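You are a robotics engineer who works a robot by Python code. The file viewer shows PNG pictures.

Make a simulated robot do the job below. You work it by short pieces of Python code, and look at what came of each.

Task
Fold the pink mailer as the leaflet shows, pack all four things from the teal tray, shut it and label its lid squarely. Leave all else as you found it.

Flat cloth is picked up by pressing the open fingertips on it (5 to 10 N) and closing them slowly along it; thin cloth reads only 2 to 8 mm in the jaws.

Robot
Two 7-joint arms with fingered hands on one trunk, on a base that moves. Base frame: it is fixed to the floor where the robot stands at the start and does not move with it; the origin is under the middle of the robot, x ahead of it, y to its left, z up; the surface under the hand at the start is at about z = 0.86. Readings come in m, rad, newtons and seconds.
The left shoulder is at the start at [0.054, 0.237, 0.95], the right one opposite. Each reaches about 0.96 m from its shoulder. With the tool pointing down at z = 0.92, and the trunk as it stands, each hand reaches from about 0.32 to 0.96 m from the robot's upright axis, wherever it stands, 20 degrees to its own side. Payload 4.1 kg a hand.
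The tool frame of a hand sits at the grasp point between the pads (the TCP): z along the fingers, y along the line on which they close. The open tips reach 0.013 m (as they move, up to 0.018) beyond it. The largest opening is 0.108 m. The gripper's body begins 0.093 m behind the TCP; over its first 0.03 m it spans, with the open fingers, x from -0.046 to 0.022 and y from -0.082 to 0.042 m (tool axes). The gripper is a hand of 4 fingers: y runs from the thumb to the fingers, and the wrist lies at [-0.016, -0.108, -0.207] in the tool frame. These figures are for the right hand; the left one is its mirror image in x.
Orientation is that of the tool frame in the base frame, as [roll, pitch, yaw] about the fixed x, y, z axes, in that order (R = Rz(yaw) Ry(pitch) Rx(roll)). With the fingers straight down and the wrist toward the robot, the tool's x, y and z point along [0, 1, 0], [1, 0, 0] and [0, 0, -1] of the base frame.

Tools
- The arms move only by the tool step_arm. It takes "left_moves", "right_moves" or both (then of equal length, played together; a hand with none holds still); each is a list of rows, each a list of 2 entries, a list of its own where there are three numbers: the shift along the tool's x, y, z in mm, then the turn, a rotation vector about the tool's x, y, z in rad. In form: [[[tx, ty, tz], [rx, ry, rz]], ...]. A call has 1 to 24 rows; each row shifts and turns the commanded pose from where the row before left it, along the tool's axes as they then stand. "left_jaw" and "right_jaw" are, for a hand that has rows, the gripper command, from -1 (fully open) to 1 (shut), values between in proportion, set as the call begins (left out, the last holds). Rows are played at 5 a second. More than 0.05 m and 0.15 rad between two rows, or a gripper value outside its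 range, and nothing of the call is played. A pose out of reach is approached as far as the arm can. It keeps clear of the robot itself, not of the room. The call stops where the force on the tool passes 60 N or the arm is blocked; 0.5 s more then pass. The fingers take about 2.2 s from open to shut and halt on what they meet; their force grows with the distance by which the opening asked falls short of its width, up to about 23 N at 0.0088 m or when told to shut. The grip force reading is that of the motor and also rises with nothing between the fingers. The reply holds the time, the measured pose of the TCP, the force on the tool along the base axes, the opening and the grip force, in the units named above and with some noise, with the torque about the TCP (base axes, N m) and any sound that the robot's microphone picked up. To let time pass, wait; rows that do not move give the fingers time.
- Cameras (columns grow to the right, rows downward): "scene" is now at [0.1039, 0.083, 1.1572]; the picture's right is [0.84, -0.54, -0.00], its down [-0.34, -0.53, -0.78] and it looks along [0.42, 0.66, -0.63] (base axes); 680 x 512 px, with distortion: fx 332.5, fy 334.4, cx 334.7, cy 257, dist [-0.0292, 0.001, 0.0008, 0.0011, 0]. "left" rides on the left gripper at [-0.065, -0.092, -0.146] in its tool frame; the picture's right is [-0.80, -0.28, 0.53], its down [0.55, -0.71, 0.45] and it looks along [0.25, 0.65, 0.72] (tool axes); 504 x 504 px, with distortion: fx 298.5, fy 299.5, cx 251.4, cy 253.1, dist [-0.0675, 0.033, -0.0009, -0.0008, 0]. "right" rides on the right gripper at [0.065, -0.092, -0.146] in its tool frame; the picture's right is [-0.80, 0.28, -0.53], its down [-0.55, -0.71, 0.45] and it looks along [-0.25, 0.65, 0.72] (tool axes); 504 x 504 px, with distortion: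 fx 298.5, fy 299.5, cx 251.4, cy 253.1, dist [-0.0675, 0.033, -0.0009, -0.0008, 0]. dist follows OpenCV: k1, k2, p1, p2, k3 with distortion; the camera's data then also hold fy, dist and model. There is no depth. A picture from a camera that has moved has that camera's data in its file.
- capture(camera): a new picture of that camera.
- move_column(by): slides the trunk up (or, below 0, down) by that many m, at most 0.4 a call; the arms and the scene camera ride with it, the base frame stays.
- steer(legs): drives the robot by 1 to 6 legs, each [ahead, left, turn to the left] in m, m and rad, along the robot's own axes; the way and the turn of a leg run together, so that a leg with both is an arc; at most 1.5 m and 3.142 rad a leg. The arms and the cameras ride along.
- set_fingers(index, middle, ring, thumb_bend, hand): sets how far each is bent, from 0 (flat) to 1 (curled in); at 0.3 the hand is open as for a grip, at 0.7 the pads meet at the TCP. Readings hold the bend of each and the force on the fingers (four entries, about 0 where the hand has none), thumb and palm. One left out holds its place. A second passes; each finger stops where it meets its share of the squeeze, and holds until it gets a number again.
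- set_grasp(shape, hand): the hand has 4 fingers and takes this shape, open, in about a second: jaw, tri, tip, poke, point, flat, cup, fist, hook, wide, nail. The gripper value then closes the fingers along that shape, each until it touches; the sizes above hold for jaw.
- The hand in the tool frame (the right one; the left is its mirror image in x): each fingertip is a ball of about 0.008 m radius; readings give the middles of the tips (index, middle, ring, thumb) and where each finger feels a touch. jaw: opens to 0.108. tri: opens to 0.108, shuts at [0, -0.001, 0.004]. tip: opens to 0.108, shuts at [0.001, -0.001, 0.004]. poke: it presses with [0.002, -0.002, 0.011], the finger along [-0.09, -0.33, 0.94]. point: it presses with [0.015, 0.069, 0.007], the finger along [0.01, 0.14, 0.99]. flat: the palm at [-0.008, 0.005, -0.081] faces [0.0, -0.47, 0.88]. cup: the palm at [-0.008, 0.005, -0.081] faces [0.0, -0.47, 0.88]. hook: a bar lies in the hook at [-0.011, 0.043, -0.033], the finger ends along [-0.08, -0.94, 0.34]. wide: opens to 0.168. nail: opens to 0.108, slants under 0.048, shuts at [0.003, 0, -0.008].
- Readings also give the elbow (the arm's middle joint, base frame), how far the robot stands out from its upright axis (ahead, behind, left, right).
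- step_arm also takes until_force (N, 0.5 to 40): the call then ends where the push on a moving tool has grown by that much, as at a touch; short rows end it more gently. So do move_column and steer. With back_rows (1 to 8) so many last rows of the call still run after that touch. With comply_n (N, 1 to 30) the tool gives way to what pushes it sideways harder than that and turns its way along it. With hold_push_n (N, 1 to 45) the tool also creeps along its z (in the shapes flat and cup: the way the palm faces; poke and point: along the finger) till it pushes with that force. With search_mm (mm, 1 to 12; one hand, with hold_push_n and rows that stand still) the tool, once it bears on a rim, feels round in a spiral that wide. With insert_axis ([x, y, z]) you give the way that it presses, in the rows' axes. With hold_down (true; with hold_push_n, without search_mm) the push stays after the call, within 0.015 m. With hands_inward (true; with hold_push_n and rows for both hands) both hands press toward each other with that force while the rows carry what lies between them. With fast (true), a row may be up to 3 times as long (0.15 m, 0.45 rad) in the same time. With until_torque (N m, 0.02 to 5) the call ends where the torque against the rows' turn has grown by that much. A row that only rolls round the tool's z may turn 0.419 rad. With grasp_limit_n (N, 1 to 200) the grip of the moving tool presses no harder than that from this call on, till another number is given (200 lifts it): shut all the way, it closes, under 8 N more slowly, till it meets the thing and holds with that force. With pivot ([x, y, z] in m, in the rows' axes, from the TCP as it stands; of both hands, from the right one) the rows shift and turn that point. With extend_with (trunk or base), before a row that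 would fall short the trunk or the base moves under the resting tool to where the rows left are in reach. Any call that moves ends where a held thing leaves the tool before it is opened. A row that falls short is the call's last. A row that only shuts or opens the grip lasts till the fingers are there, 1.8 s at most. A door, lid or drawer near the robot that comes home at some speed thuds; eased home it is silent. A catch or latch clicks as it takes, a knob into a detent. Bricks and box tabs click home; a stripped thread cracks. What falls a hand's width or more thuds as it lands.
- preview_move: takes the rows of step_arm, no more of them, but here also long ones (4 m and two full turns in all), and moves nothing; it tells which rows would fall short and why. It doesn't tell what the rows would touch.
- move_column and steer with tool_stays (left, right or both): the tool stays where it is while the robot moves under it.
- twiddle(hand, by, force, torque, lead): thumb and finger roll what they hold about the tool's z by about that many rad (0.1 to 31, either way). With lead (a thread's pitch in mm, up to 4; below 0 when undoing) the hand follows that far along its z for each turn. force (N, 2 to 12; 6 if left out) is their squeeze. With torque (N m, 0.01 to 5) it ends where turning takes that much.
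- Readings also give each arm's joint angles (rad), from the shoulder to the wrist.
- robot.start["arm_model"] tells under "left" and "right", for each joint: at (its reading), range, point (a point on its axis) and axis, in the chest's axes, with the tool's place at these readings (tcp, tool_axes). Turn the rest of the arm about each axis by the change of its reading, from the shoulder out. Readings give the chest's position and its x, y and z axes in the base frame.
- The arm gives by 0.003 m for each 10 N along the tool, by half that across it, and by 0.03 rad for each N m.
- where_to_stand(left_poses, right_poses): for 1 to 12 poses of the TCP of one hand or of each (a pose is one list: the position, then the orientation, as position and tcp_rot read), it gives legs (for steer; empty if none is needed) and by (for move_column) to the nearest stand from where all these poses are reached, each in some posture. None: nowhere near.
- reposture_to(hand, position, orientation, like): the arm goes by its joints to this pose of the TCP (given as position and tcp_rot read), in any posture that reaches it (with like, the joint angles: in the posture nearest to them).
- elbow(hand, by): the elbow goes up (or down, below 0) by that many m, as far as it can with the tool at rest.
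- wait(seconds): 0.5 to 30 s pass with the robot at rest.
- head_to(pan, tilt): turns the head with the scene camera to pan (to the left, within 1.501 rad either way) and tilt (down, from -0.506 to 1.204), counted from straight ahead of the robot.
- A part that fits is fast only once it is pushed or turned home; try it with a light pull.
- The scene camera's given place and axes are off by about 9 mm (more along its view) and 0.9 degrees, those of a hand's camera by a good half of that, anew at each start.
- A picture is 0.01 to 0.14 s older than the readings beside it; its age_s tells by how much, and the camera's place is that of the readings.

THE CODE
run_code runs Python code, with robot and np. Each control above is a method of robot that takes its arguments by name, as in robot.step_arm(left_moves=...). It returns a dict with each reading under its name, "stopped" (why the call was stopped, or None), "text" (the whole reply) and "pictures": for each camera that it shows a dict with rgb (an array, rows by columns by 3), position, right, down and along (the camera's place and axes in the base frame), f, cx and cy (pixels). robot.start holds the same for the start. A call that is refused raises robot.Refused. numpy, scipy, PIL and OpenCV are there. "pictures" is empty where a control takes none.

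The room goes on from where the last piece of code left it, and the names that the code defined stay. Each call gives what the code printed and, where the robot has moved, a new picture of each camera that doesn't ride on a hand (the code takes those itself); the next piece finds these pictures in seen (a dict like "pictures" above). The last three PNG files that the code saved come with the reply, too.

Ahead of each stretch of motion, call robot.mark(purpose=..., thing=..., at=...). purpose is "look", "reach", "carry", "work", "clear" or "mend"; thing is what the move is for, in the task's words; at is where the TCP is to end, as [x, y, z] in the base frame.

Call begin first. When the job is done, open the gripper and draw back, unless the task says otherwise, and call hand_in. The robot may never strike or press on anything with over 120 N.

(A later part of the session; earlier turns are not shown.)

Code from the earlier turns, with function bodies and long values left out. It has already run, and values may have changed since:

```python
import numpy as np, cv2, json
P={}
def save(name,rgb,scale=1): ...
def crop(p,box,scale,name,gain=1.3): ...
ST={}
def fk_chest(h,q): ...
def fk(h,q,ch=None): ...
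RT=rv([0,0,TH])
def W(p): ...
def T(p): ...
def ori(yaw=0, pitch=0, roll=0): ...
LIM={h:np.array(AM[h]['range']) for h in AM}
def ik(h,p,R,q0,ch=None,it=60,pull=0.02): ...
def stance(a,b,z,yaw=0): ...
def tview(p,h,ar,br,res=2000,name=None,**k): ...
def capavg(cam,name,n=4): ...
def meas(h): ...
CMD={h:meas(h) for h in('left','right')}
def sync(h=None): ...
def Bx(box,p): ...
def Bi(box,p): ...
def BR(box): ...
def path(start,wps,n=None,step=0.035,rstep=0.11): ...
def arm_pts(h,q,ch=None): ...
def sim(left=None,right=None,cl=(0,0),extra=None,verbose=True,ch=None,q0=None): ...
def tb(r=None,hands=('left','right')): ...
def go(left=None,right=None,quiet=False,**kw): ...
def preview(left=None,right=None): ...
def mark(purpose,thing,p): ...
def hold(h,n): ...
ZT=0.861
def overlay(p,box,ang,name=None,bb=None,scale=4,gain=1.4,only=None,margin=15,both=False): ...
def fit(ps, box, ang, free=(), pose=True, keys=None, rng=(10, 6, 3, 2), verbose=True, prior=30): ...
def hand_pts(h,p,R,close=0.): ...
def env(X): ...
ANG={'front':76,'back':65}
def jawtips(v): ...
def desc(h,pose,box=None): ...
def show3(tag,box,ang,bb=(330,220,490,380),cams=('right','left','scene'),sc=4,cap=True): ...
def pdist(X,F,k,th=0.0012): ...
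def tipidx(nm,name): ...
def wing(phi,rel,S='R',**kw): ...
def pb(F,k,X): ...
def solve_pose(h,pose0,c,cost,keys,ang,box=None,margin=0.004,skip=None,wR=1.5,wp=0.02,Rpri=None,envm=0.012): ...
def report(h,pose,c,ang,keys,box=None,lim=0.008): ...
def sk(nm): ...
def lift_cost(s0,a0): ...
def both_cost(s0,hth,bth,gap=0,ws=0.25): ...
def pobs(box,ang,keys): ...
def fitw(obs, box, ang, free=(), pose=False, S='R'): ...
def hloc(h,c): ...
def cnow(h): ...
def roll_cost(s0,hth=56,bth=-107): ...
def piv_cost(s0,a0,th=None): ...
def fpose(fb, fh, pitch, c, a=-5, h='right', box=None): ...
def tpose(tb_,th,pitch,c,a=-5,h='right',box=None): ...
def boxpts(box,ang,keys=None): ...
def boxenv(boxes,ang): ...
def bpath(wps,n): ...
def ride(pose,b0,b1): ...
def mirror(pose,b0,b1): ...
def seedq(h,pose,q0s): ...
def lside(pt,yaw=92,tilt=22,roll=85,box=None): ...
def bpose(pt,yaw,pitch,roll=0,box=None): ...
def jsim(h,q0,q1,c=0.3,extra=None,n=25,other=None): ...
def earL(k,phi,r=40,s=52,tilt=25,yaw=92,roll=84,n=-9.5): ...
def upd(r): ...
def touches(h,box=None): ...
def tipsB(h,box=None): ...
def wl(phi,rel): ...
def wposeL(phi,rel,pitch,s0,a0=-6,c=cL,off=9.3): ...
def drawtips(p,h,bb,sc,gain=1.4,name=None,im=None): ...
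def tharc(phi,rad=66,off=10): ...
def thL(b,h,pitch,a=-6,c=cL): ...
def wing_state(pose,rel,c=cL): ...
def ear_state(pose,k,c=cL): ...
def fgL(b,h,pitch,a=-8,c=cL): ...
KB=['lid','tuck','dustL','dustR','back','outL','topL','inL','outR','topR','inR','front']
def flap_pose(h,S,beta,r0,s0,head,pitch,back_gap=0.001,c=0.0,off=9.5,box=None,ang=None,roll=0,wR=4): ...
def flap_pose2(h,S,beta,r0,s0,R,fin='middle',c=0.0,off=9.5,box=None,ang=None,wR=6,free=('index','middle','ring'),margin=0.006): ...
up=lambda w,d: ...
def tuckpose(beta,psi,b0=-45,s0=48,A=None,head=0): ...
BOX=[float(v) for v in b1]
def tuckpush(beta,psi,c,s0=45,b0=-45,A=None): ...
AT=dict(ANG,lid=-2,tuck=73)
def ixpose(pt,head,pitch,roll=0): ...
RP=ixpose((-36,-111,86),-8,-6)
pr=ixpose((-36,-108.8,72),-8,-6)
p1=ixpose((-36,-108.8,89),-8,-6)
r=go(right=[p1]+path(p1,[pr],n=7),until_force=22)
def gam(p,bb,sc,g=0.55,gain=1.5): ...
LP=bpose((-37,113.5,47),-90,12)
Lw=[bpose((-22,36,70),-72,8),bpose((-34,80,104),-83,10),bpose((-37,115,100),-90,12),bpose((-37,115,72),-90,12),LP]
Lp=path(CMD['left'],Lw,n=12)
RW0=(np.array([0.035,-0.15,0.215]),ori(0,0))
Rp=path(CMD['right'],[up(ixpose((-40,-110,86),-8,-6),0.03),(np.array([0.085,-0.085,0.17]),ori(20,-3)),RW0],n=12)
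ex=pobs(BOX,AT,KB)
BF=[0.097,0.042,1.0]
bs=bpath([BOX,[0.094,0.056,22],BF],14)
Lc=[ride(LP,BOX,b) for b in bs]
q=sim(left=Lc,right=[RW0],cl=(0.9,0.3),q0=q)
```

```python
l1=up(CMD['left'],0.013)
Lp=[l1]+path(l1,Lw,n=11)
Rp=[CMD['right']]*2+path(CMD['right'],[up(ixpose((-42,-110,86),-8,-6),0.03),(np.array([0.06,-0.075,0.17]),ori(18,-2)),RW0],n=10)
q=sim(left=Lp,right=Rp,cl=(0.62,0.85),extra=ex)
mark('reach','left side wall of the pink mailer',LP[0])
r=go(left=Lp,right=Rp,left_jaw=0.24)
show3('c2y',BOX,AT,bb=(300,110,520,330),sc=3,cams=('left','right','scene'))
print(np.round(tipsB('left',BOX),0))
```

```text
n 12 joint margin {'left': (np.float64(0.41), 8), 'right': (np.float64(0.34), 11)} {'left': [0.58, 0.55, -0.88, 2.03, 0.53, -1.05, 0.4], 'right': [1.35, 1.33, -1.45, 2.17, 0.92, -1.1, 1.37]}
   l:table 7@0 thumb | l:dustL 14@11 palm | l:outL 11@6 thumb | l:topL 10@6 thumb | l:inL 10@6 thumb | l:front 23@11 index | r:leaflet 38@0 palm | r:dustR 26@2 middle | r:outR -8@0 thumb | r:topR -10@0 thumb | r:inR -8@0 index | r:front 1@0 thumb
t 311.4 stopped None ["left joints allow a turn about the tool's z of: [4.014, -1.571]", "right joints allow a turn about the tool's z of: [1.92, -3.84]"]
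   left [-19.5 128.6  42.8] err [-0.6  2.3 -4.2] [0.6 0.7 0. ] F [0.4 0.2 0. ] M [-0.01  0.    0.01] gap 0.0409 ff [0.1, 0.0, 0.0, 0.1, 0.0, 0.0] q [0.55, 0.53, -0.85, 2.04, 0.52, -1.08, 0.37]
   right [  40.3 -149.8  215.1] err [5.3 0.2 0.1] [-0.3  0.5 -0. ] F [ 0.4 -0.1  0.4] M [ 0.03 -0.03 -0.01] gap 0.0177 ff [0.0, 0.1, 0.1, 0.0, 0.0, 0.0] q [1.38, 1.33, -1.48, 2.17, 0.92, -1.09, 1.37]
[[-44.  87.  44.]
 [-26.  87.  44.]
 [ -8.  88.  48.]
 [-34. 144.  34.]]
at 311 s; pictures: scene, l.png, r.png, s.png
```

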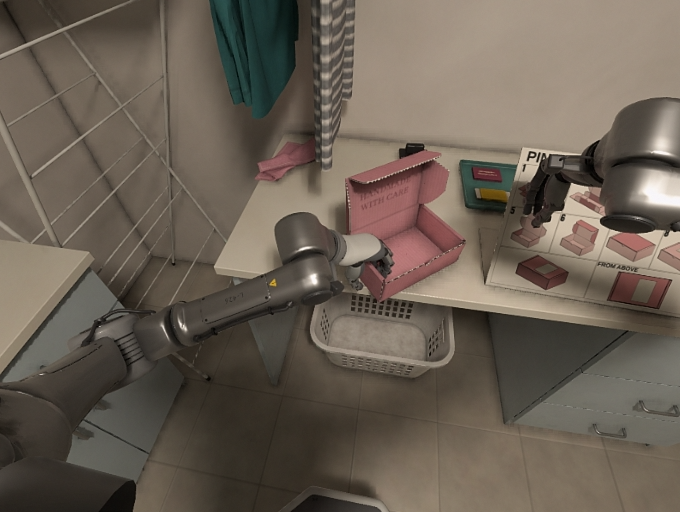

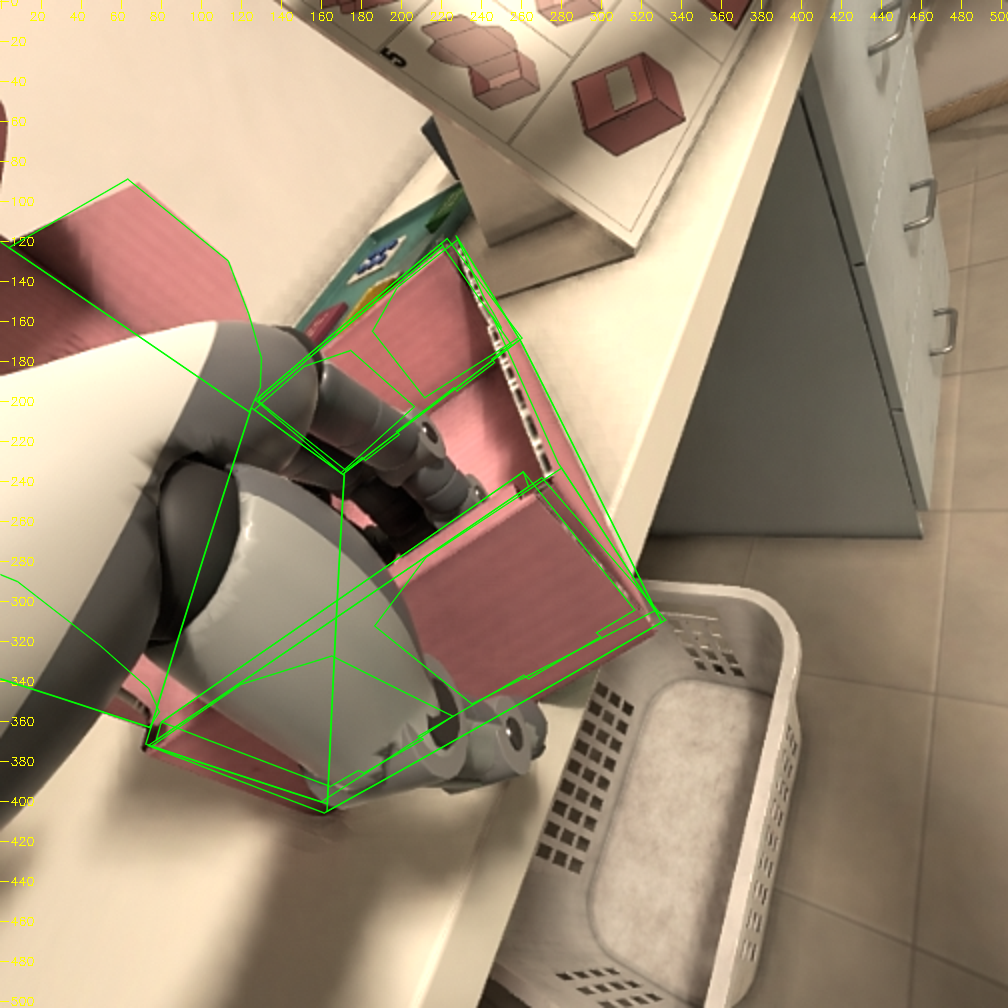

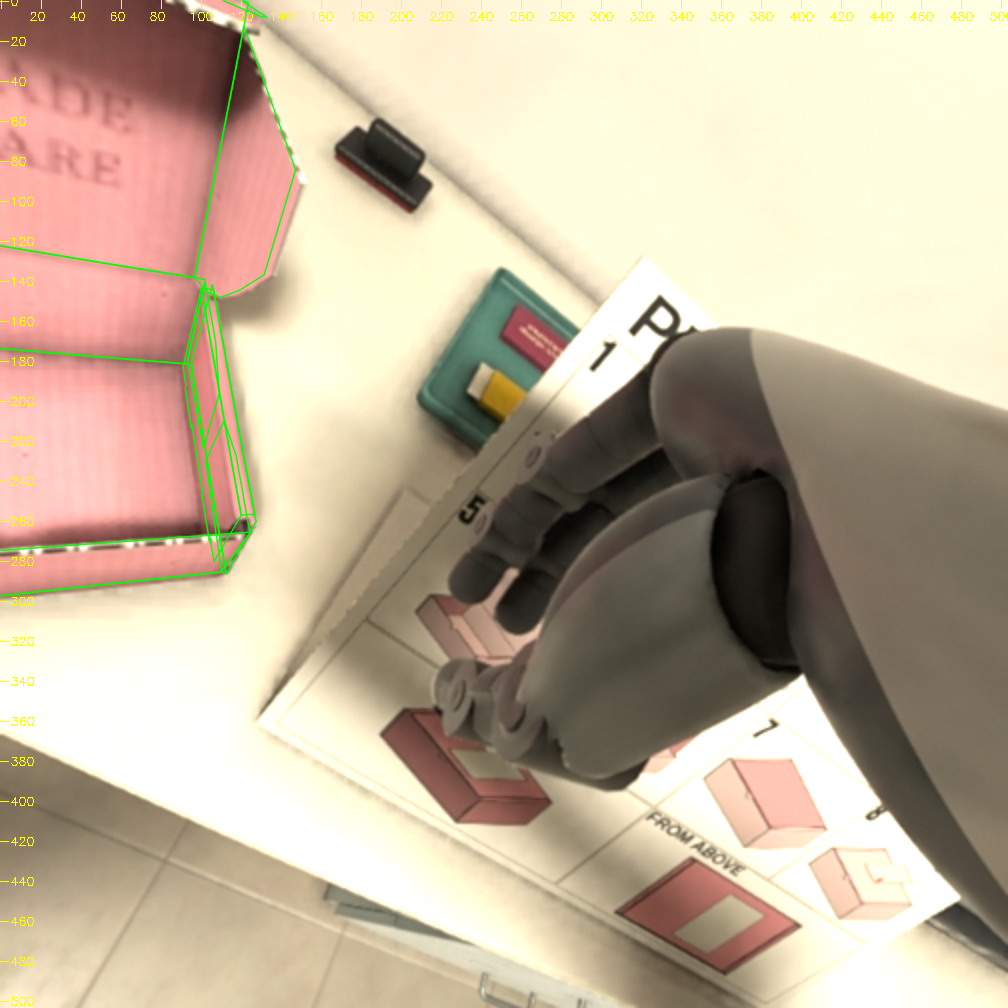

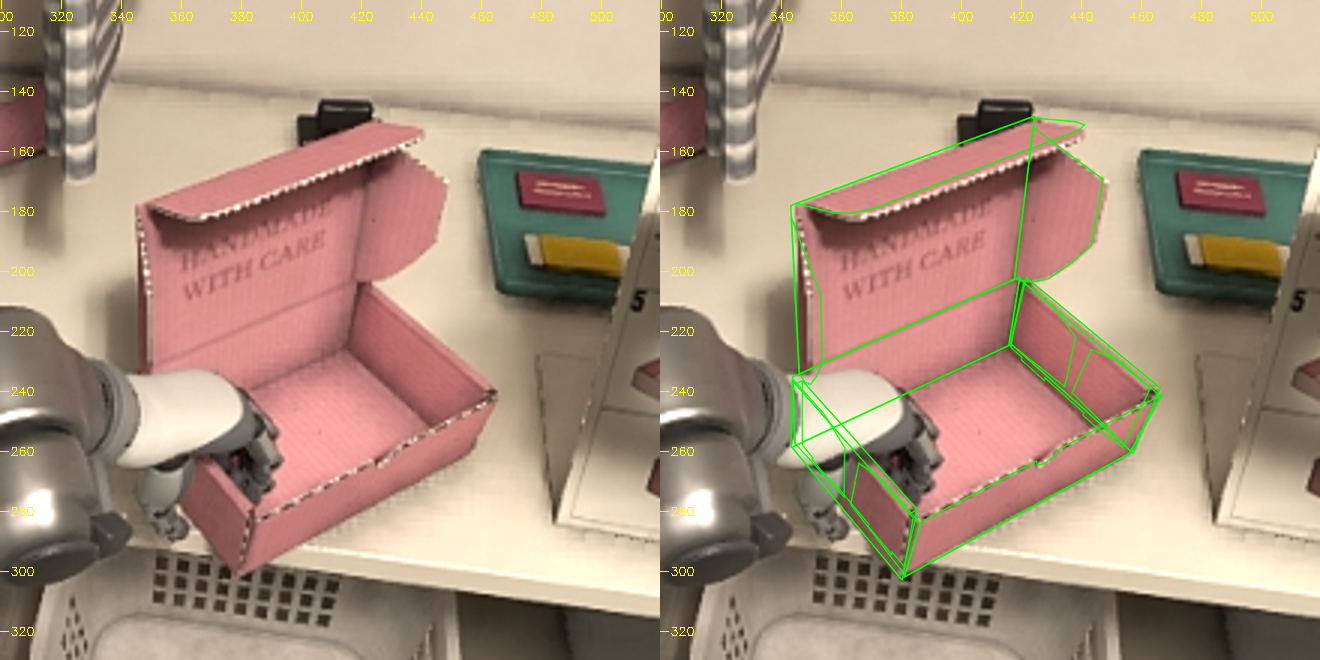

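```python
r=go(left=hold('left',1),left_jaw=1,grasp_limit_n=18)
print(np.round(tipsB('left',BOX),0))
if ST['left_finger_gap']<0.02 and not r['stopped']:
    mark('carry','pink mailer',Lc[-1][0])
    r=go(left=Lc)
    print([l for l in r['text'].split('\n') if 'heard' in l])
capavg('scene','s_c2z'); capavg('right','r_c2z'); capavg('left','l_c2z')
b1,a1=fit([P['s_c2z'],P['r_c2z']],BF,AT,free=('front','back','lid','dustL','dustR','tuck'),pose=True)
overlay(P['s_c2z'],b1,a1,'s',scale=3,bb=(300,110,520,330),both=True); overlay(P['r_c2z'],b1,a1,'r',scale=2,bb=(0,0,504,504));
```

```text
t 313.5 stopped None ["left joints allow a turn about the tool's z of: [4.014, -1.571]"]
   left [-19.6 128.6  42.4] err [-0.7  2.2 -4.6] [0.8 0.7 0. ] F [ 0.4 -0.7 -0.5] M [ 0.05 -0.   -0.03] gap 0.0042 ff [10.9, 4.6, 2.9, 0.0, 18.2, 0.0] q [0.55, 0.53, -0.85, 2.04, 0.52, -1.08, 0.37]
[[-46. 107.  40.]
 [-26. 106.  41.]
 [ -9. 106.  44.]
 [-37. 127.  38.]]
t 317.0 stopped None ["left joints allow a turn about the tool's z of: [2.443, -3.316]"]
   left [ 55.6 155.4  42.4] err [-2.4  0.6 -4.6] [ 0.3  0.3 -0.1] F [-0.1  0.3 -1. ] M [ 0.07 -0.04  0.03] gap 0.0034 ff [11.5, 4.6, 1.9, 0.1, 17.9, 0.1] q [0.91, 0.61, -0.85, 1.51, 1.64, -1.04, -0.8]
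[]
fit box [0.0998, 0.0474, 3.4465] {'front': np.float64(85.1), 'back': np.float64(79.6), 'lid': np.float64(6.9), 'dustL': np.float64(66.8), 'dustR': np.float64(75.7), 'tuck': np.float64(69.6)} n [246, 157] med 0.4 {'front': 65, 'back': 7, 'lid': 37, 'dustL': 17, 'dustR': 29, 'tuck': 43}
at 317 s; pictures: scene, s.png, r.png
```

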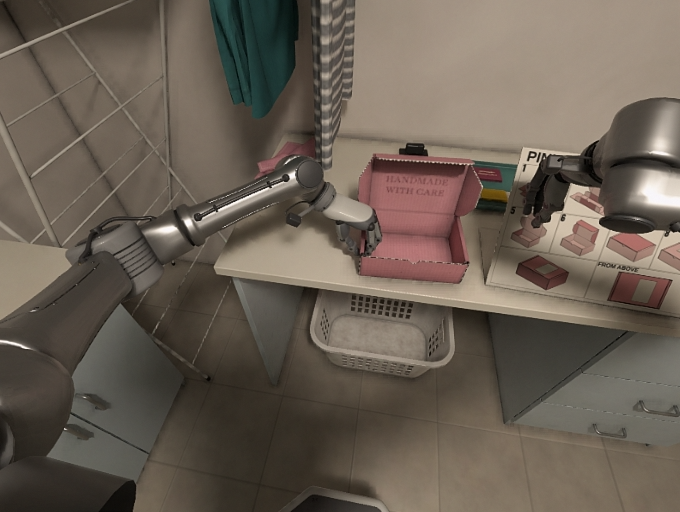

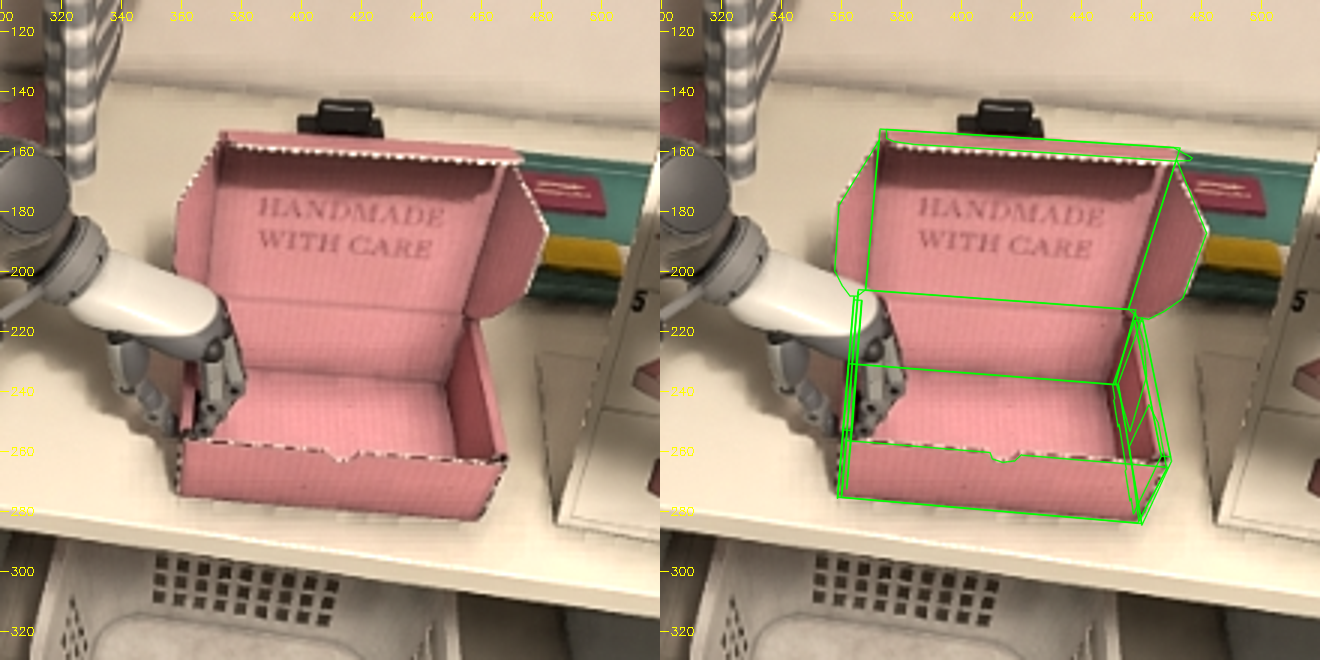

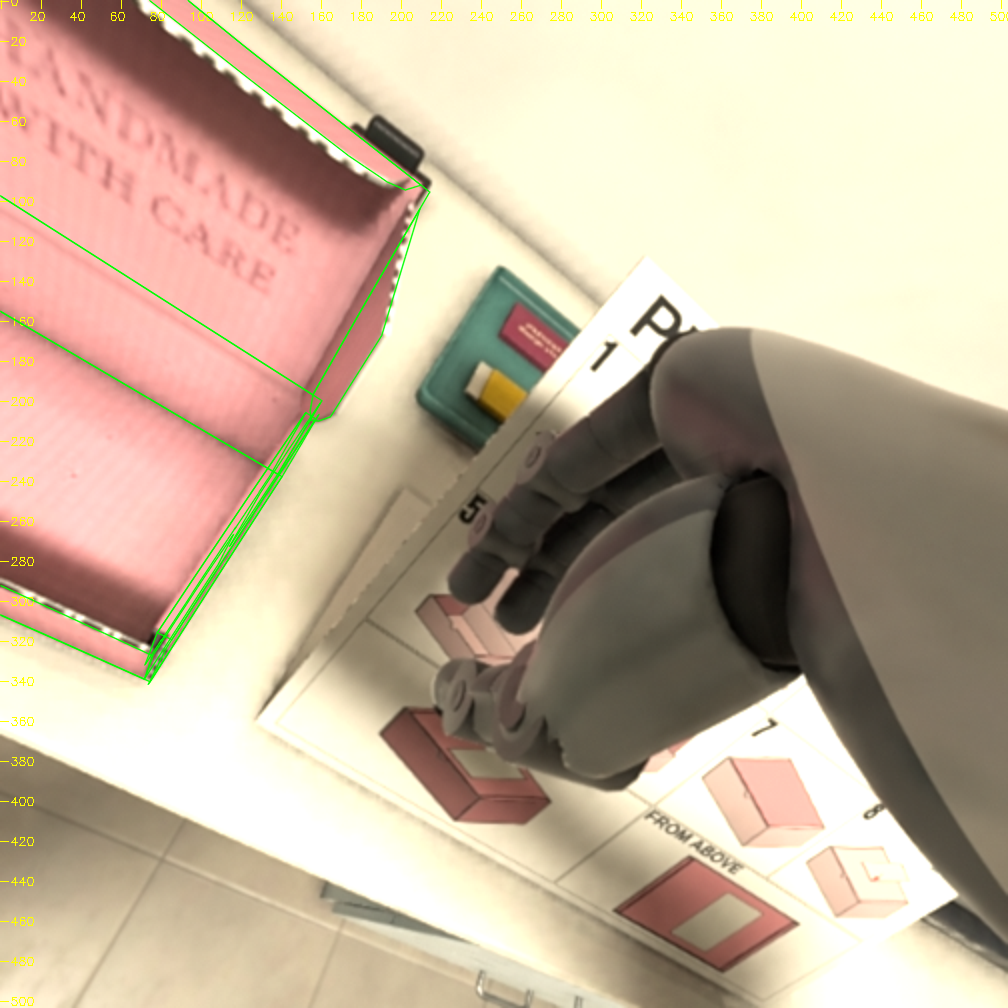

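```python
BOX=[0.0990,0.0470,3.4]; ANG.update(front=85,back=84,lid=1,dustL=70,dustR=76,tuck=73); AT=dict(ANG)
L_,rad_,nm_=hloc('left',0.72); ixoL=L_[tipidx(nm_,'index')]
def ixposeL(pt,head,pitch):
    R=BR(BOX)@ori(head,pitch); return Bx(BOX,np.array(pt)/1000)-R@ixoL,R
print(desc('left',CMD['left']))
p0=Bi(BOX,CMD['left'][0])*1000
Lw=[bpose((p0[0]-1,p0[1],78),-91,10),ixposeL((-46,98,103),-86,7),ixposeL((-42,109,98),-84,5)]
Lp=[CMD['left']]*2+path(CMD['left'],Lw,n=6)
q=sim(left=Lp,cl=(0.72,0.85),extra=pobs(BOX,AT,KB))
mark('work','top of the left side wall of the pink mailer',ixposeL((-42,110,84),-84,5)[0])
r=go(left=Lp,left_jaw=0.44)
print(np.round(tipsB('left',BOX),1))
if not r['stopped']:
    e=np.array([-42,111.0])-tipsB('left',BOX)[0][:2]; print(e)
    p1=ixposeL((-42+e[0],109+e[1],93),-84,5); pr=ixposeL((-42+e[0],109+e[1],74),-84,5)
    r=go(left=[p1]+path(p1,[pr],n=6),until_force=24)
    print([l for l in r['text'].split('\n') if 'heard' in l]); print(np.round(tipsB('left',BOX),1),touches('left',BOX))
```

```text
p [-34.5 110.1  47. ] z [-0.01 -0.21 -0.98] y [-0.04 -0.98  0.21]
  n 8 joint margin {'left': (np.float64(0.82), 7)} {'left': [0.97, 0.72, -0.89, 1.69, 1.5, -1.06, -0.45]}
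   l:table 30@0 thumb | l:shirt 26@0 wrist | l:dustL 13@0 palm | l:outL 6@0 thumb | l:topL 8@4 thumb | l:inL 12@0 thumb | l:front 24@0 index
t 320.3 stopped None ["left joints allow a turn about the tool's z of: [2.618, -2.094]"]
   left [ 55.3 178.2  96.6] err [-0.5  0.7 -3.4] [0.3 0.5 0.1] F [ 0.5  0.2 -0.1] M [0.01 0.02 0.  ] gap 0.029 ff [0.0, 0.1, 0.1, 0.0, 0.1, 0.1] q [0.98, 0.72, -0.91, 1.69, 1.5, -1.05, -0.44]
[[-41.9 109.5  93.5]
 [-23.7 112.1  93.7]
 [ -6.2 113.9  97.6]
 [-38.1 156.9  92.5]]
[-0.1  1.5]
t 322.2 stopped None ["left joints allow a turn about the tool's z of: [2.618, -3.142]"]
   left [ 54.3 178.   83.7] err [-1.2 -1.1  7.7] [-0.7  0.1  0.1] F [-2.3 -0.  21.3] M [-0.48  0.   -0.03] gap 0.0305 ff [13.7, 7.7, 0.0, 0.0, 0.0, 0.1] q [0.96, 0.71, -0.9, 1.67, 1.5, -1.03, -0.48]
[]
[[-43.2 109.8  81.9]
 [-24.3 113.2  82.8]
 [ -7.2 113.7  85.3]
 [-39.  156.7  79.2]] [[-43.1, 109.0, 75.3], [-28.2, 114.2, 74.2], None, None]
at 322 s; pictures: scene
```

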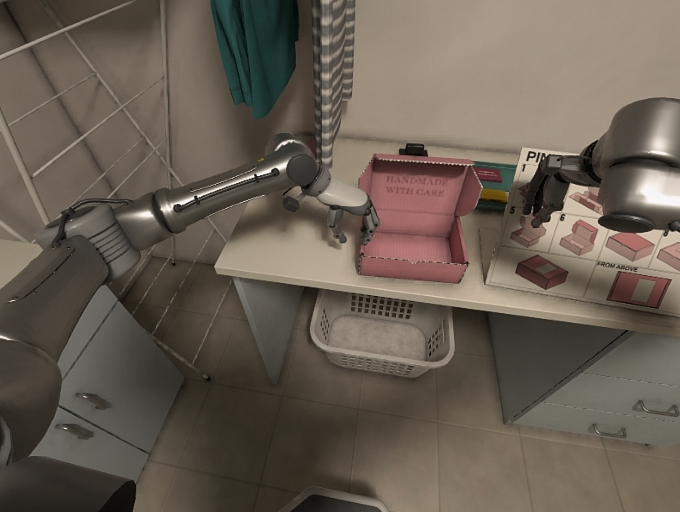

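```python
CH=stance(-0.365,0.0,1.425)
LW=(np.array([0.03,0.245,0.17]),ori(-50,18))
Lp=path(CMD['left'],[up(CMD['left'],0.03),LW],n=8)
q=sim(left=Lp,cl=(0.72,0.85),extra=pobs(BOX,AT,KB))
qL=q['left']; qR=np.array(ST['right_joint angles']); c0=T(ST['chest position'])
for t in np.linspace(0,1,12):
    ch=stance(c0[0]+(-0.365-c0[0])*max(0,2*t-1),c0[1]*(1-max(0,2*t-1)),1.265+0.16*min(1,2*t)); qL,e,m=ik('left',W(LW[0]),RT@LW[1],qL,ch,it=20,pull=0.01)
print(np.round(qL,2),e,m,np.round(T(fk('left',qL,CH)[2][3]),2))
def chk(h,pose,c,q0,ch=CH,extra=None):
    q,e,m=ik(h,W(pose[0]),RT@pose[1],q0,ch,it=80,pull=0.01)
    pts=hand_pts(h,pose[0],pose[1],c)+arm_pts(h,q,ch); X=np.array([a[0] for a in pts]); r=np.array([a[1] for a in pts]); nm=np.array([a[2] for a in pts])
    E=env(X); cc=T(ch[0]); E['body']=np.where(nm=='upper',9,np.linalg.norm(X[:,:2]-cc[:2],axis=1)-0.15)
    if extra: E.update(extra(X,0))
    print('  q',np.round(q,2),'e %.3f m %.2f'%(e,m),'elbow',np.round(T(fk(h,q,ch)[2][3]),2),' | '.join('%s %.0f %s'%(k,(d-r).min()*1000,nm[(d-r).argmin()]) for k,d in E.items() if (d-r).min()<0.07))
    return q
for name,p,hd,pt in (('needles',(0.478,-0.182,0.016),0,0),('tape',(0.375,-0.19,0.016),0,-15),('tape',(0.375,-0.19,0.016),0,0),('tape',(0.375,-0.19,0.016),-90,0),('card',(0.45,-0.305,0.012),0,0),('card',(0.45,-0.305,0.012),90,0),('card',(0.45,-0.305,0.012),-90,0),('chalk',(0.345,-0.325,0.016),0,-20),('chalk',(0.345,-0.325,0.016),90,0),('chalk',(0.345,-0.325,0.016),-90,0),('box',(0.1,0.0,0.016),0,0),('box',(0.1,0.0,0.016),90,0),('box',(0.1,0.0,0.016),-90,0)):
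    print(name,hd,pt,end=''); chk('right',(np.array(p),ori(hd,pt)),0.3,qR)
```

```text
n 8 joint margin {'left': (np.float64(0.4), 7)} {'left': [0.71, 0.95, -0.73, 2.11, 0.98, -0.85, 0.29]}
   l:dustL 18@0 palm | l:outL 9@0 middle | l:topL 8@0 index | l:inL 8@0 index | l:front 34@0 index
[-0.17  1.24 -0.64  2.39  0.54 -0.37  0.23] 2.8641621299819725e-15 0.12313325780878426 [-0.32  0.59  0.42]
needles 0 0  q [ 1.16  0.21 -2.22  0.46  1.52 -0.27  1.04] e 0.019 m 0.34 elbow [ 0.06 -0.23  0.4 ] table 3 index | leaflet -4 forearm
tape 0 -15  q [ 1.06  0.51 -1.6   1.    1.04 -0.74  1.03] e 0.000 m 0.91 elbow [ 0.05 -0.34  0.41] table -8 middle | leaflet -11 forearm
tape 0 0  q [ 0.93  0.59 -1.55  1.17  0.43 -0.68  1.45] e 0.000 m 1.00 elbow [ 0.02 -0.38  0.38] table 3 index | leaflet -39 forearm
tape -90 0  q [ 1.15 -0.01 -2.1   0.27  1.56 -1.3   2.3 ] e 0.020 m 0.23 elbow [ 0.04 -0.15  0.38] table 3 index | leaflet 9 forearm
card 0 0  q [ 1.02  0.48 -1.66  0.63  1.08 -0.34  0.87] e 0.000 m 0.60 elbow [ 0.05 -0.34  0.39] table -1 index | leaflet -17 forearm
card 90 0  q [ 0.94  0.46 -0.69  0.55  1.58 -1.3  -1.63] e 0.129 m 0.51 elbow [ 0.04 -0.34  0.39] table -1 index | leaflet 30 forearm
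card -90 0  q [ 1.1   0.1  -2.07  0.12  1.59 -1.19  2.08] e 0.084 m 0.09 elbow [ 0.05 -0.19  0.37] table -1 index | leaflet -8 forearm
chalk 0 -20  q [ 1.04  0.71 -1.62  1.05  1.27 -0.69  0.76] e 0.000 m 0.95 elbow [ 0.03 -0.41  0.43] table -12 middle | leaflet -2 forearm
chalk 90 0  q [ 0.93  0.47 -0.63  0.42  1.59 -1.33 -1.77] e 0.030 m 0.38 elbow [ 0.04 -0.34  0.39] table 3 index | leaflet 17 forearm
chalk -90 0  q [ 0.97  0.44 -1.46  0.83  0.85 -1.45  2.38] e 0.000 m 0.56 elbow [ 0.04 -0.32  0.38] table 3 index | leaflet -33 forearm
box 0 0  q [ 0.76  0.44 -1.71  1.82  0.04 -1.44  1.9 ] e 0.000 m 0.57 elbow [-0.02 -0.34  0.31] table 3 index
box 90 0  q [ 1.14  0.59 -2.01  1.74  0.63 -0.21  0.44] e 0.000 m 0.55 elbow [ 0.06 -0.37  0.44] table 3 index | leaflet 9 wrist
box -90 0  q [ 0.75  0.08 -1.39  1.43  0.68 -2.01  3.  ] e 0.050 m 0.00 elbow [-0.03 -0.21  0.28] table 3 index | leaflet 70 ring
at 322 s; pictures: none, as the robot has not moved
```

```python
def clear(h,pose,c,q,ch,extra=None,skip=('table',)):
    pts=hand_pts(h,pose[0],pose[1],c)+arm_pts(h,q,ch); X=np.array([a[0] for a in pts]); r=np.array([a[1] for a in pts]); nm=np.array([a[2] for a in pts])
    E=env(X); cc=T(ch[0]); E['body']=np.where(nm=='upper',9,np.linalg.norm(X[:,:2]-cc[:2],axis=1)-0.15)
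    if extra: E.update(extra(X,0))
    return {k:((d-r).min(),nm[(d-r).argmin()]) for k,d in E.items() if k not in skip}
def swivel(h,pose,q0,ch,n=40,st=0.06):
    c,C=ch; q,e,m=ik(h,W(pose[0]),RT@pose[1],q0,ch,it=80,pull=0.01)
    if e>0.002: return []
    out=[q]
    for sg in (1,-1):
        qq=q.copy(); v0=None
        for i in range(n):
            pp,RR,pts,ax=fk_chest(h,qq); J=np.r_[np.cross(ax,pp-pts).T,0.3*ax.T]; v=np.linalg.svd(J)[2][-1]
            v=v*(np.sign(v@v0) if v0 is not None else sg*np.sign(v[2]+1e-9)); v0=v
            qq,e,m=ik(h,W(pose[0]),RT@pose[1],qq+v*st,ch,it=4,pull=0.0)
            if e>0.002 or m<0.12: break
            out.append(qq) if sg>0 else out.insert(0,qq)
    return out
def best(h,pose,c,q0,ch,extra=None):
    F=swivel(h,pose,q0,ch)
    if not F: return 'out of reach'
    S=[min(v[0] for v in clear(h,pose,c,q,ch,extra).values()) for q in F]; i=int(np.argmax(S))
    q0_,_,_=ik(h,W(pose[0]),RT@pose[1],q0,ch,it=80,pull=0.01); s0=min(v[0] for v in clear(h,pose,c,q0_,ch,extra).values())
    return 'default %.0f best %.0f q %s elbow %s'%(s0*1000,S[i]*1000,np.round(F[i],2),np.round(T(fk(h,F[i],ch)[2][3]),2))
print(T(fk('right',qR,CH)[2][1]),LIM['right'].tolist())
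for st_ in ((-0.32,0.0),(-0.29,0.0),(-0.30,0.15)):
    ch=stance(*st_,1.43); print(st_)
    for name,p,hd,pt in (('needles',(0.478,-0.182,0.016),0,0),('needles',(0.478,-0.182,0.016),0,-10),('tape',(0.375,-0.19,0.016),0,-12),('tape',(0.375,-0.19,0.016),0,-22),('card',(0.45,-0.305,0.012),0,0),('card',(0.45,-0.305,0.012),-90,0),('chalk',(0.345,-0.325,0.016),0,-20),('chalk',(0.345,-0.325,0.016),90,0),('chalk',(0.345,-0.325,0.016),-90,0)):
        print('  ',name,hd,pt,best('right',(np.array(p),ori(hd,pt)),0.3,qR,ch))
```

```text
[-0.27549611 -0.23585867  0.58089572] [[-1.15192, 2.96706], [-0.40143, 2.56563], [-2.56563, 2.56563], [0.03491, 2.51327], [-2.86234, 2.86234], [-2.00713, 2.00713], [-3.00197, 3.00197]]
(-0.32, 0.0)
   needles 0 0 default -6 best 35 q [ 1.25  0.36 -2.41  0.81  0.73 -0.23  1.98] elbow [ 0.13 -0.28  0.45]
   needles 0 -10 default 21 best 49 q [ 1.21  0.19 -2.22  0.45  1.94 -0.44  0.66] elbow [ 0.12 -0.22  0.42]
   tape 0 -12 default -16 best 15 q [ 1.38  0.51 -2.43  1.27  0.75 -0.33  2.  ] elbow [ 0.14 -0.32  0.51]
   tape 0 -22 default 19 best 45 q [ 1.42  0.39 -2.43  1.14  1.66 -0.34  1.19] elbow [ 0.14 -0.27  0.51]
   card 0 0 default -18 best 45 q [ 1.19  0.58 -2.38  0.73 -0.32  0.01  2.88] elbow [ 0.11 -0.37  0.46]
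   card -90 0 out of reach
   chalk 0 -20 default -1 best 16 q [ 1.35  0.69 -2.41  1.29  1.24 -0.24  1.36] elbow [ 0.12 -0.39  0.53]
   chalk 90 0 default 7 best 11 q [ 1.02  0.57 -2.41  0.36  0.35  1.15  0.85] elbow [ 0.08 -0.38  0.4 ]
   chalk -90 0 default -24 best 20 q [ 1.38  0.42 -2.44  1.19  1.55 -0.99  2.78] elbow [ 0.14 -0.29  0.5 ]
(-0.29, 0.0)
   needles 0 0 default -5 best 59 q [ 1.3   0.42 -2.44  0.98  0.44 -0.29  2.29] elbow [ 0.16 -0.3   0.47]
   needles 0 -10 default 27 best 74 q [ 1.33  0.34 -2.4   0.91  1.37 -0.28  1.41] elbow [ 0.17 -0.27  0.47]
   tape 0 -12 default -13 best 25 q [ 1.39  0.55 -2.43  1.38  0.58 -0.38  2.15] elbow [ 0.17 -0.33  0.52]
   tape 0 -22 default 23 best 48 q [ 1.42  0.47 -2.41  1.3   1.3  -0.34  1.51] elbow [ 0.17 -0.3   0.53]
   card 0 0 default -17 best 59 q [ 1.24  0.64 -2.44  0.95 -0.22 -0.14  2.8 ] elbow [ 0.14 -0.38  0.48]
   card -90 0 out of reach
   chalk 0 -20 default 1 best 20 q [ 1.35  0.76 -2.43  1.4   0.91 -0.24  1.66] elbow [ 0.14 -0.41  0.53]
   chalk 90 0 default 35 best 40 q [ 1.15  0.7  -2.45  0.79  0.39  0.92  0.73] elbow [ 0.12 -0.41  0.46]
   chalk -90 0 default -21 best 23 q [ 1.31  0.55 -2.24  1.35  1.31 -1.14  2.88] elbow [ 0.16 -0.34  0.5 ]
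(-0.3, 0.15)
   needles 0 0 default -3 best 49 q [ 1.13  0.61 -2.24  0.63 -0.4   0.09  2.82] elbow [ 0.12 -0.23  0.44]
   needles 0 -10 default 35 best 82 q [ 1.25  0.39 -2.44  0.57  2.48 -0.3   0.22] elbow [ 0.14 -0.14  0.45]
   tape 0 -12 default -18 best 13 q [ 1.3   0.76 -2.44  1.24  0.43 -0.16  2.09] elbow [ 0.12 -0.27  0.52]
   tape 0 -22 default 25 best 50 q [ 1.36  0.64 -2.43  1.19  1.73 -0.25  0.92] elbow [ 0.15 -0.22  0.52]
   card 0 0 default -6 best -3 q [ 0.95  0.76 -1.94  0.58 -0.14  0.17  2.24] elbow [ 0.07 -0.29  0.41]
   card -90 0 out of reach
   chalk 0 -20 default 12 best 57 q [ 1.31  0.77 -2.44  1.06  2.39 -0.22  0.13] elbow [ 0.12 -0.27  0.52]
   chalk 90 0 out of reach
   chalk -90 0 default -28 best 18 q [ 1.3   0.68 -2.43  1.22  1.37 -0.89  2.69] elbow [ 0.13 -0.24  0.5 ]
at 322 s; pictures: none, as the robot has not moved
```

```python
ims=[]
for z in (0.25,0.33):
    row=[tview(P[k],z-ZT,(-0.45,0.35),(-0.45,0.45),res=560) for k in ('s_c2y','l_c2y','l_c2e')]; ims.append(np.hstack(row))
save('a',np.vstack(ims))
row=[tview(P[k],-ZT,(-0.35,0.45),(-0.75,0.15),res=560) for k in ('s_c2y','l_c2y','l_c2e')]; save('b',np.hstack(row))
print(ST['stands out'], T(ST['chest position']))
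```

```text
[0.708, 0.289, 0.497, 0.622] [-0.59948069  0.11801935  0.4039    ]
at 322 s; pictures: a.png, b.png
```

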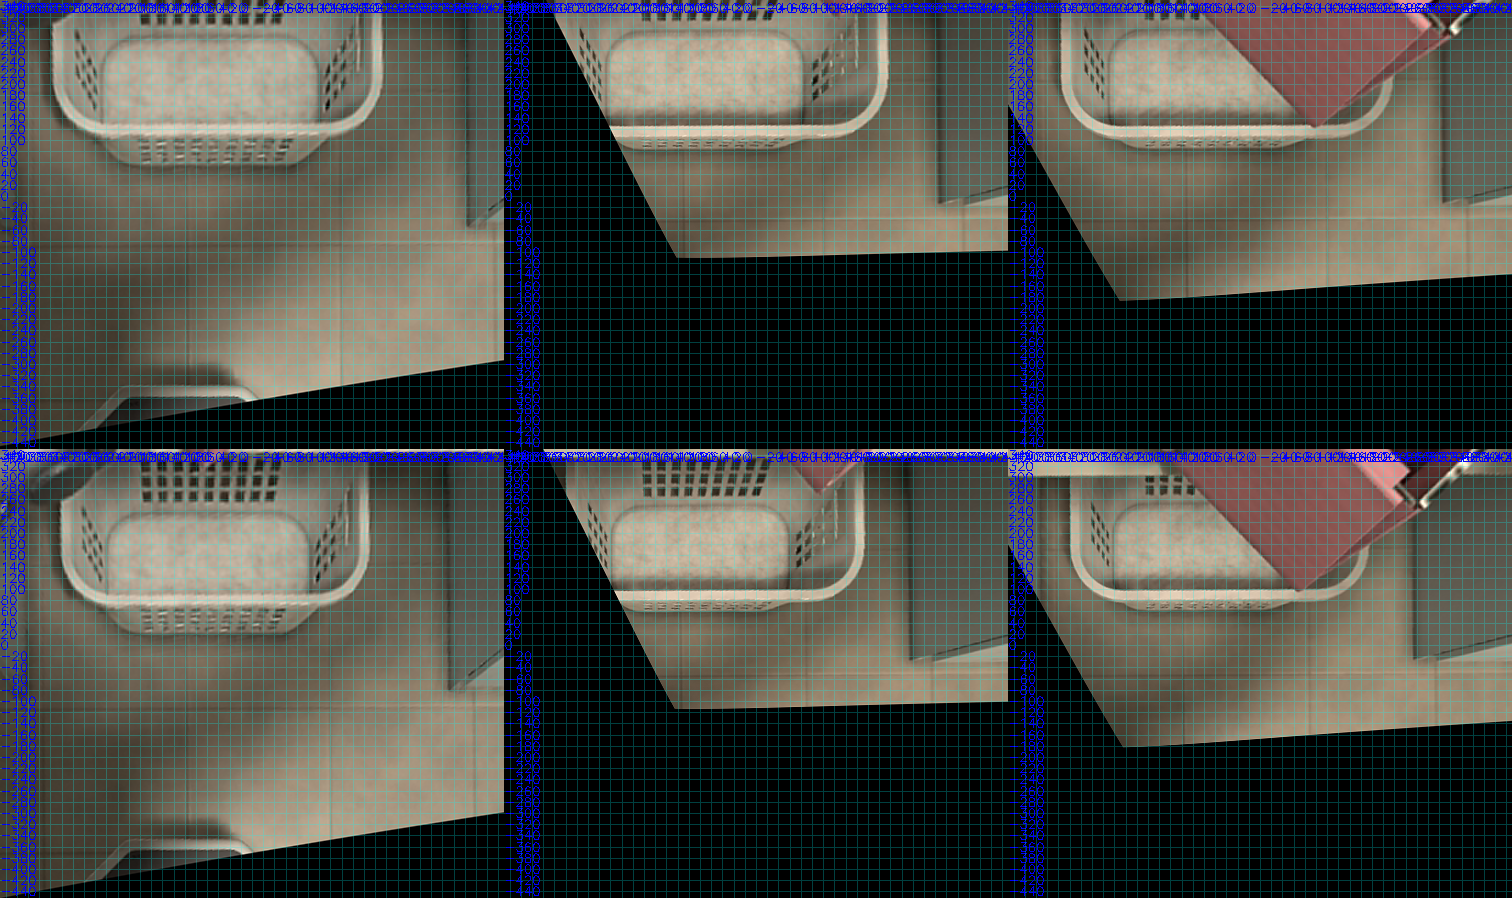

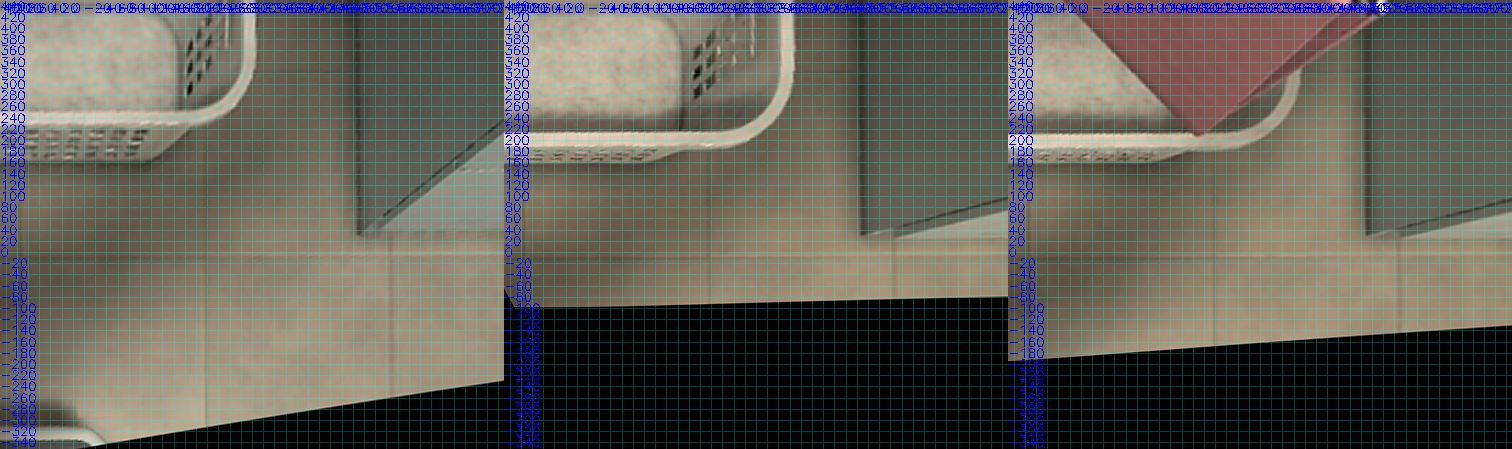

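```python
SA,SB,SZ=-0.275,0.02,1.428
CH=stance(SA,SB,SZ)
LW=(np.array([0.035,0.275,0.11]),ori(-58,22))
Lp=path(CMD['left'],[(CMD['left'][0]+np.array([-0.002,0.004,0.03]),CMD['left'][1]),(np.array([0.045,0.225,0.118]),ori(-70,12)),LW],n=7)
q=sim(left=Lp,cl=(0.72,0.85),extra=pobs(BOX,AT,KB))
qL=q['left']; c0=T(ST['chest position'])
for t in np.linspace(0,1,13):
    ch=stance(c0[0]+(SA-c0[0])*max(0,2*t-1),c0[1]+(SB-c0[1])*max(0,2*t-1),1.265+(SZ-1.265)*min(1,2*t)); qL,e,m=ik('left',W(LW[0]),RT@LW[1],qL,ch,it=20,pull=0.01)
    print(np.round(qL,2),round(m,2),np.round(T(fk('left',qL,ch)[2][3]),2))
# right hand riding along
d=np.array([SA-c0[0],SB-c0[1],0]); pR=meas('right')[0]+np.array([0,0,SZ-1.265])
for t in np.linspace(0,1,6):
    ch=stance(c0[0]+d[0]*t,c0[1]+d[1]*t,SZ); cl=clear('right',(pR+d*t,CMD['right'][1]),0.85,np.array(ST['right_joint angles']),ch); print(np.round(pR+d*t,3),{k:(round(v[0]*1000),str(v[1])) for k,v in cl.items() if v[0]<0.12})
print(ST['trunk travel left (down, up)'])
```

```text
n 7 joint margin {'left': (np.float64(0.53), 6)} {'left': [0.61, 0.97, -0.71, 1.98, 1.28, -0.67, -0.16]}
   l:dustL 19@0 palm | l:outL 10@0 middle | l:topL 10@0 index | l:inL 10@0 index | l:front 34@0 index
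[ 0.6   0.97 -0.7   1.98  1.28 -0.67 -0.16] 0.53 [-0.32  0.64  0.24]
[ 0.58  0.95 -0.72  1.95  1.27 -0.64 -0.2 ] 0.57 [-0.33  0.63  0.26]
[ 0.56  0.92 -0.75  1.91  1.27 -0.61 -0.25] 0.61 [-0.33  0.63  0.27]
[ 0.54  0.89 -0.77  1.86  1.27 -0.58 -0.3 ] 0.65 [-0.33  0.62  0.29]
[ 0.52  0.87 -0.79  1.81  1.29 -0.55 -0.37] 0.7 [-0.33  0.62  0.31]
[ 0.51  0.84 -0.81  1.76  1.32 -0.52 -0.43] 0.76 [-0.34  0.61  0.32]
[ 0.5   0.81 -0.82  1.7   1.36 -0.49 -0.52] 0.82 [-0.34  0.6   0.34]
[ 0.38  0.9  -0.81  1.86  1.25 -0.45 -0.42] 0.65 [-0.33  0.61  0.34]
[ 0.25  0.97 -0.78  2.    1.16 -0.42 -0.37] 0.51 [-0.32  0.62  0.35]
[ 0.11  1.05 -0.75  2.12  1.09 -0.38 -0.35] 0.4 [-0.31  0.63  0.36]
[-0.04  1.12 -0.73  2.21  1.04 -0.31 -0.35] 0.3 [-0.3   0.63  0.38]
[-0.19  1.2  -0.71  2.29  1.   -0.22 -0.37] 0.23 [-0.29  0.62  0.41]
[-0.34  1.29 -0.71  2.34  0.95 -0.11 -0.4 ] 0.17 [-0.27  0.62  0.45]
[ 0.039 -0.151  0.378] {}
[ 0.104 -0.17   0.378] {'leaflet': (117, 'middle')}
[ 0.169 -0.19   0.378] {'leaflet': (99, 'middle')}
[ 0.233 -0.21   0.378] {'leaflet': (104, 'thumb')}
[ 0.298 -0.229  0.378] {}
[ 0.363 -0.249  0.378] {}
[-0.772, 0.168]
at 322 s; pictures: none, as the robot has not moved
```

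```python
mark('clear','pink mailer',LW[0])
r=go(left=Lp)
mark('reach','things in the teal tray',[0.363,-0.249,0.378])
r=robot.move_column(by=0.163,tool_stays='left'); upd(r); print(r['stopped'],T(ST['chest position']))
if not r['stopped']:
    c0=T(ST['chest position'])
    r=robot.steer(legs=[[float(SA-c0[0]),float(SB-c0[1]),0.0]],tool_stays='left'); upd(r); print(r['stopped'],T(ST['chest position']),ST['robot x, y, heading'])
sync(); tb(r)
```

```text
t 324.1 stopped None ["left joints allow a turn about the tool's z of: [3.316, -2.094]"]
   left [ 34.8 277.1 107. ] err [-0.2  2.1 -3. ] [ 0.6  0.4 -0.3] F [-0.2  0.1 -0.1] M [ 0.02  0.01 -0.01] gap 0.031 ff [0.0, 0.1, 0.1, 0.1, 0.0, 0.0] q [0.6, 0.97, -0.71, 1.99, 1.26, -0.68, -0.15]
None [-0.595875    0.11893534  0.5655    ]
None [-0.27749452  0.023628    0.5645    ] [-0.0215, 0.0211, 0.387]
t 334.0 stopped None []
   left [ 33.5 281.  106.5] err [0. 0. 0.] [0. 0. 0.] F [ 0.1  0.7 -0.6] M [0.01 0.04 0.04] gap 0.031 ff [0.0, 0.0, 0.0, 0.0, 0.0, 0.0] q [-0.34, 1.28, -0.69, 2.35, 0.95, -0.14, -0.39]
   right [ 360.6 -243.6  377.4] err [0. 0. 0.] [0. 0. 0.] F [ 0.2 -0.2  0.1] M [ 0.02 -0.01  0.01] gap 0.0177 ff [0.0, 0.0, 0.0, 0.0, 0.0, 0.1] q [1.4, 1.33, -1.5, 2.17, 0.93, -1.09, 1.37]
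at 334 s; pictures: scene
```

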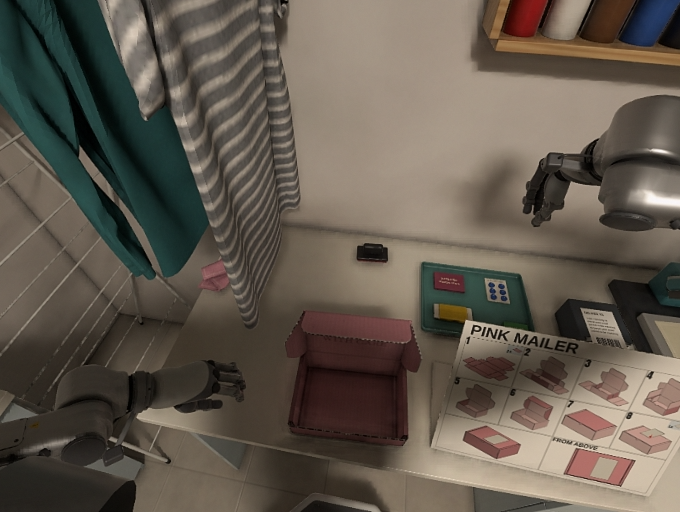

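```python
for c in ('left','right','scene'): capavg(c,c[0]+'_p0',6)
CH=None
crop(P['s_p0'],(400,240,680,400),5,'s',gain=1.7)
crop(P['r_p0'],(0,0,504,504),2,'r',gain=1.3)
b1,a1=fit([P['s_p0']],BOX,AT,free=('front','back','lid','dustL','dustR','tuck'),pose=True)
overlay(P['s_p0'],BOX,AT,'b',scale=4,bb=(270,290,440,460),both=True,gain=1.8);
```

```text
fit box [0.0992, 0.0483, 3.5481] {'front': np.float64(84.6), 'back': np.float64(82.8), 'lid': np.float64(2.5), 'dustL': np.float64(68.7), 'dustR': np.float64(74.7), 'tuck': np.float64(62.9)} n [238] med 0.22 {'front': 43, 'back': 0, 'lid': 32, 'dustL': 14, 'dustR': 19, 'tuck': 35}
at 334 s; pictures: s.png, r.png, b.png
```

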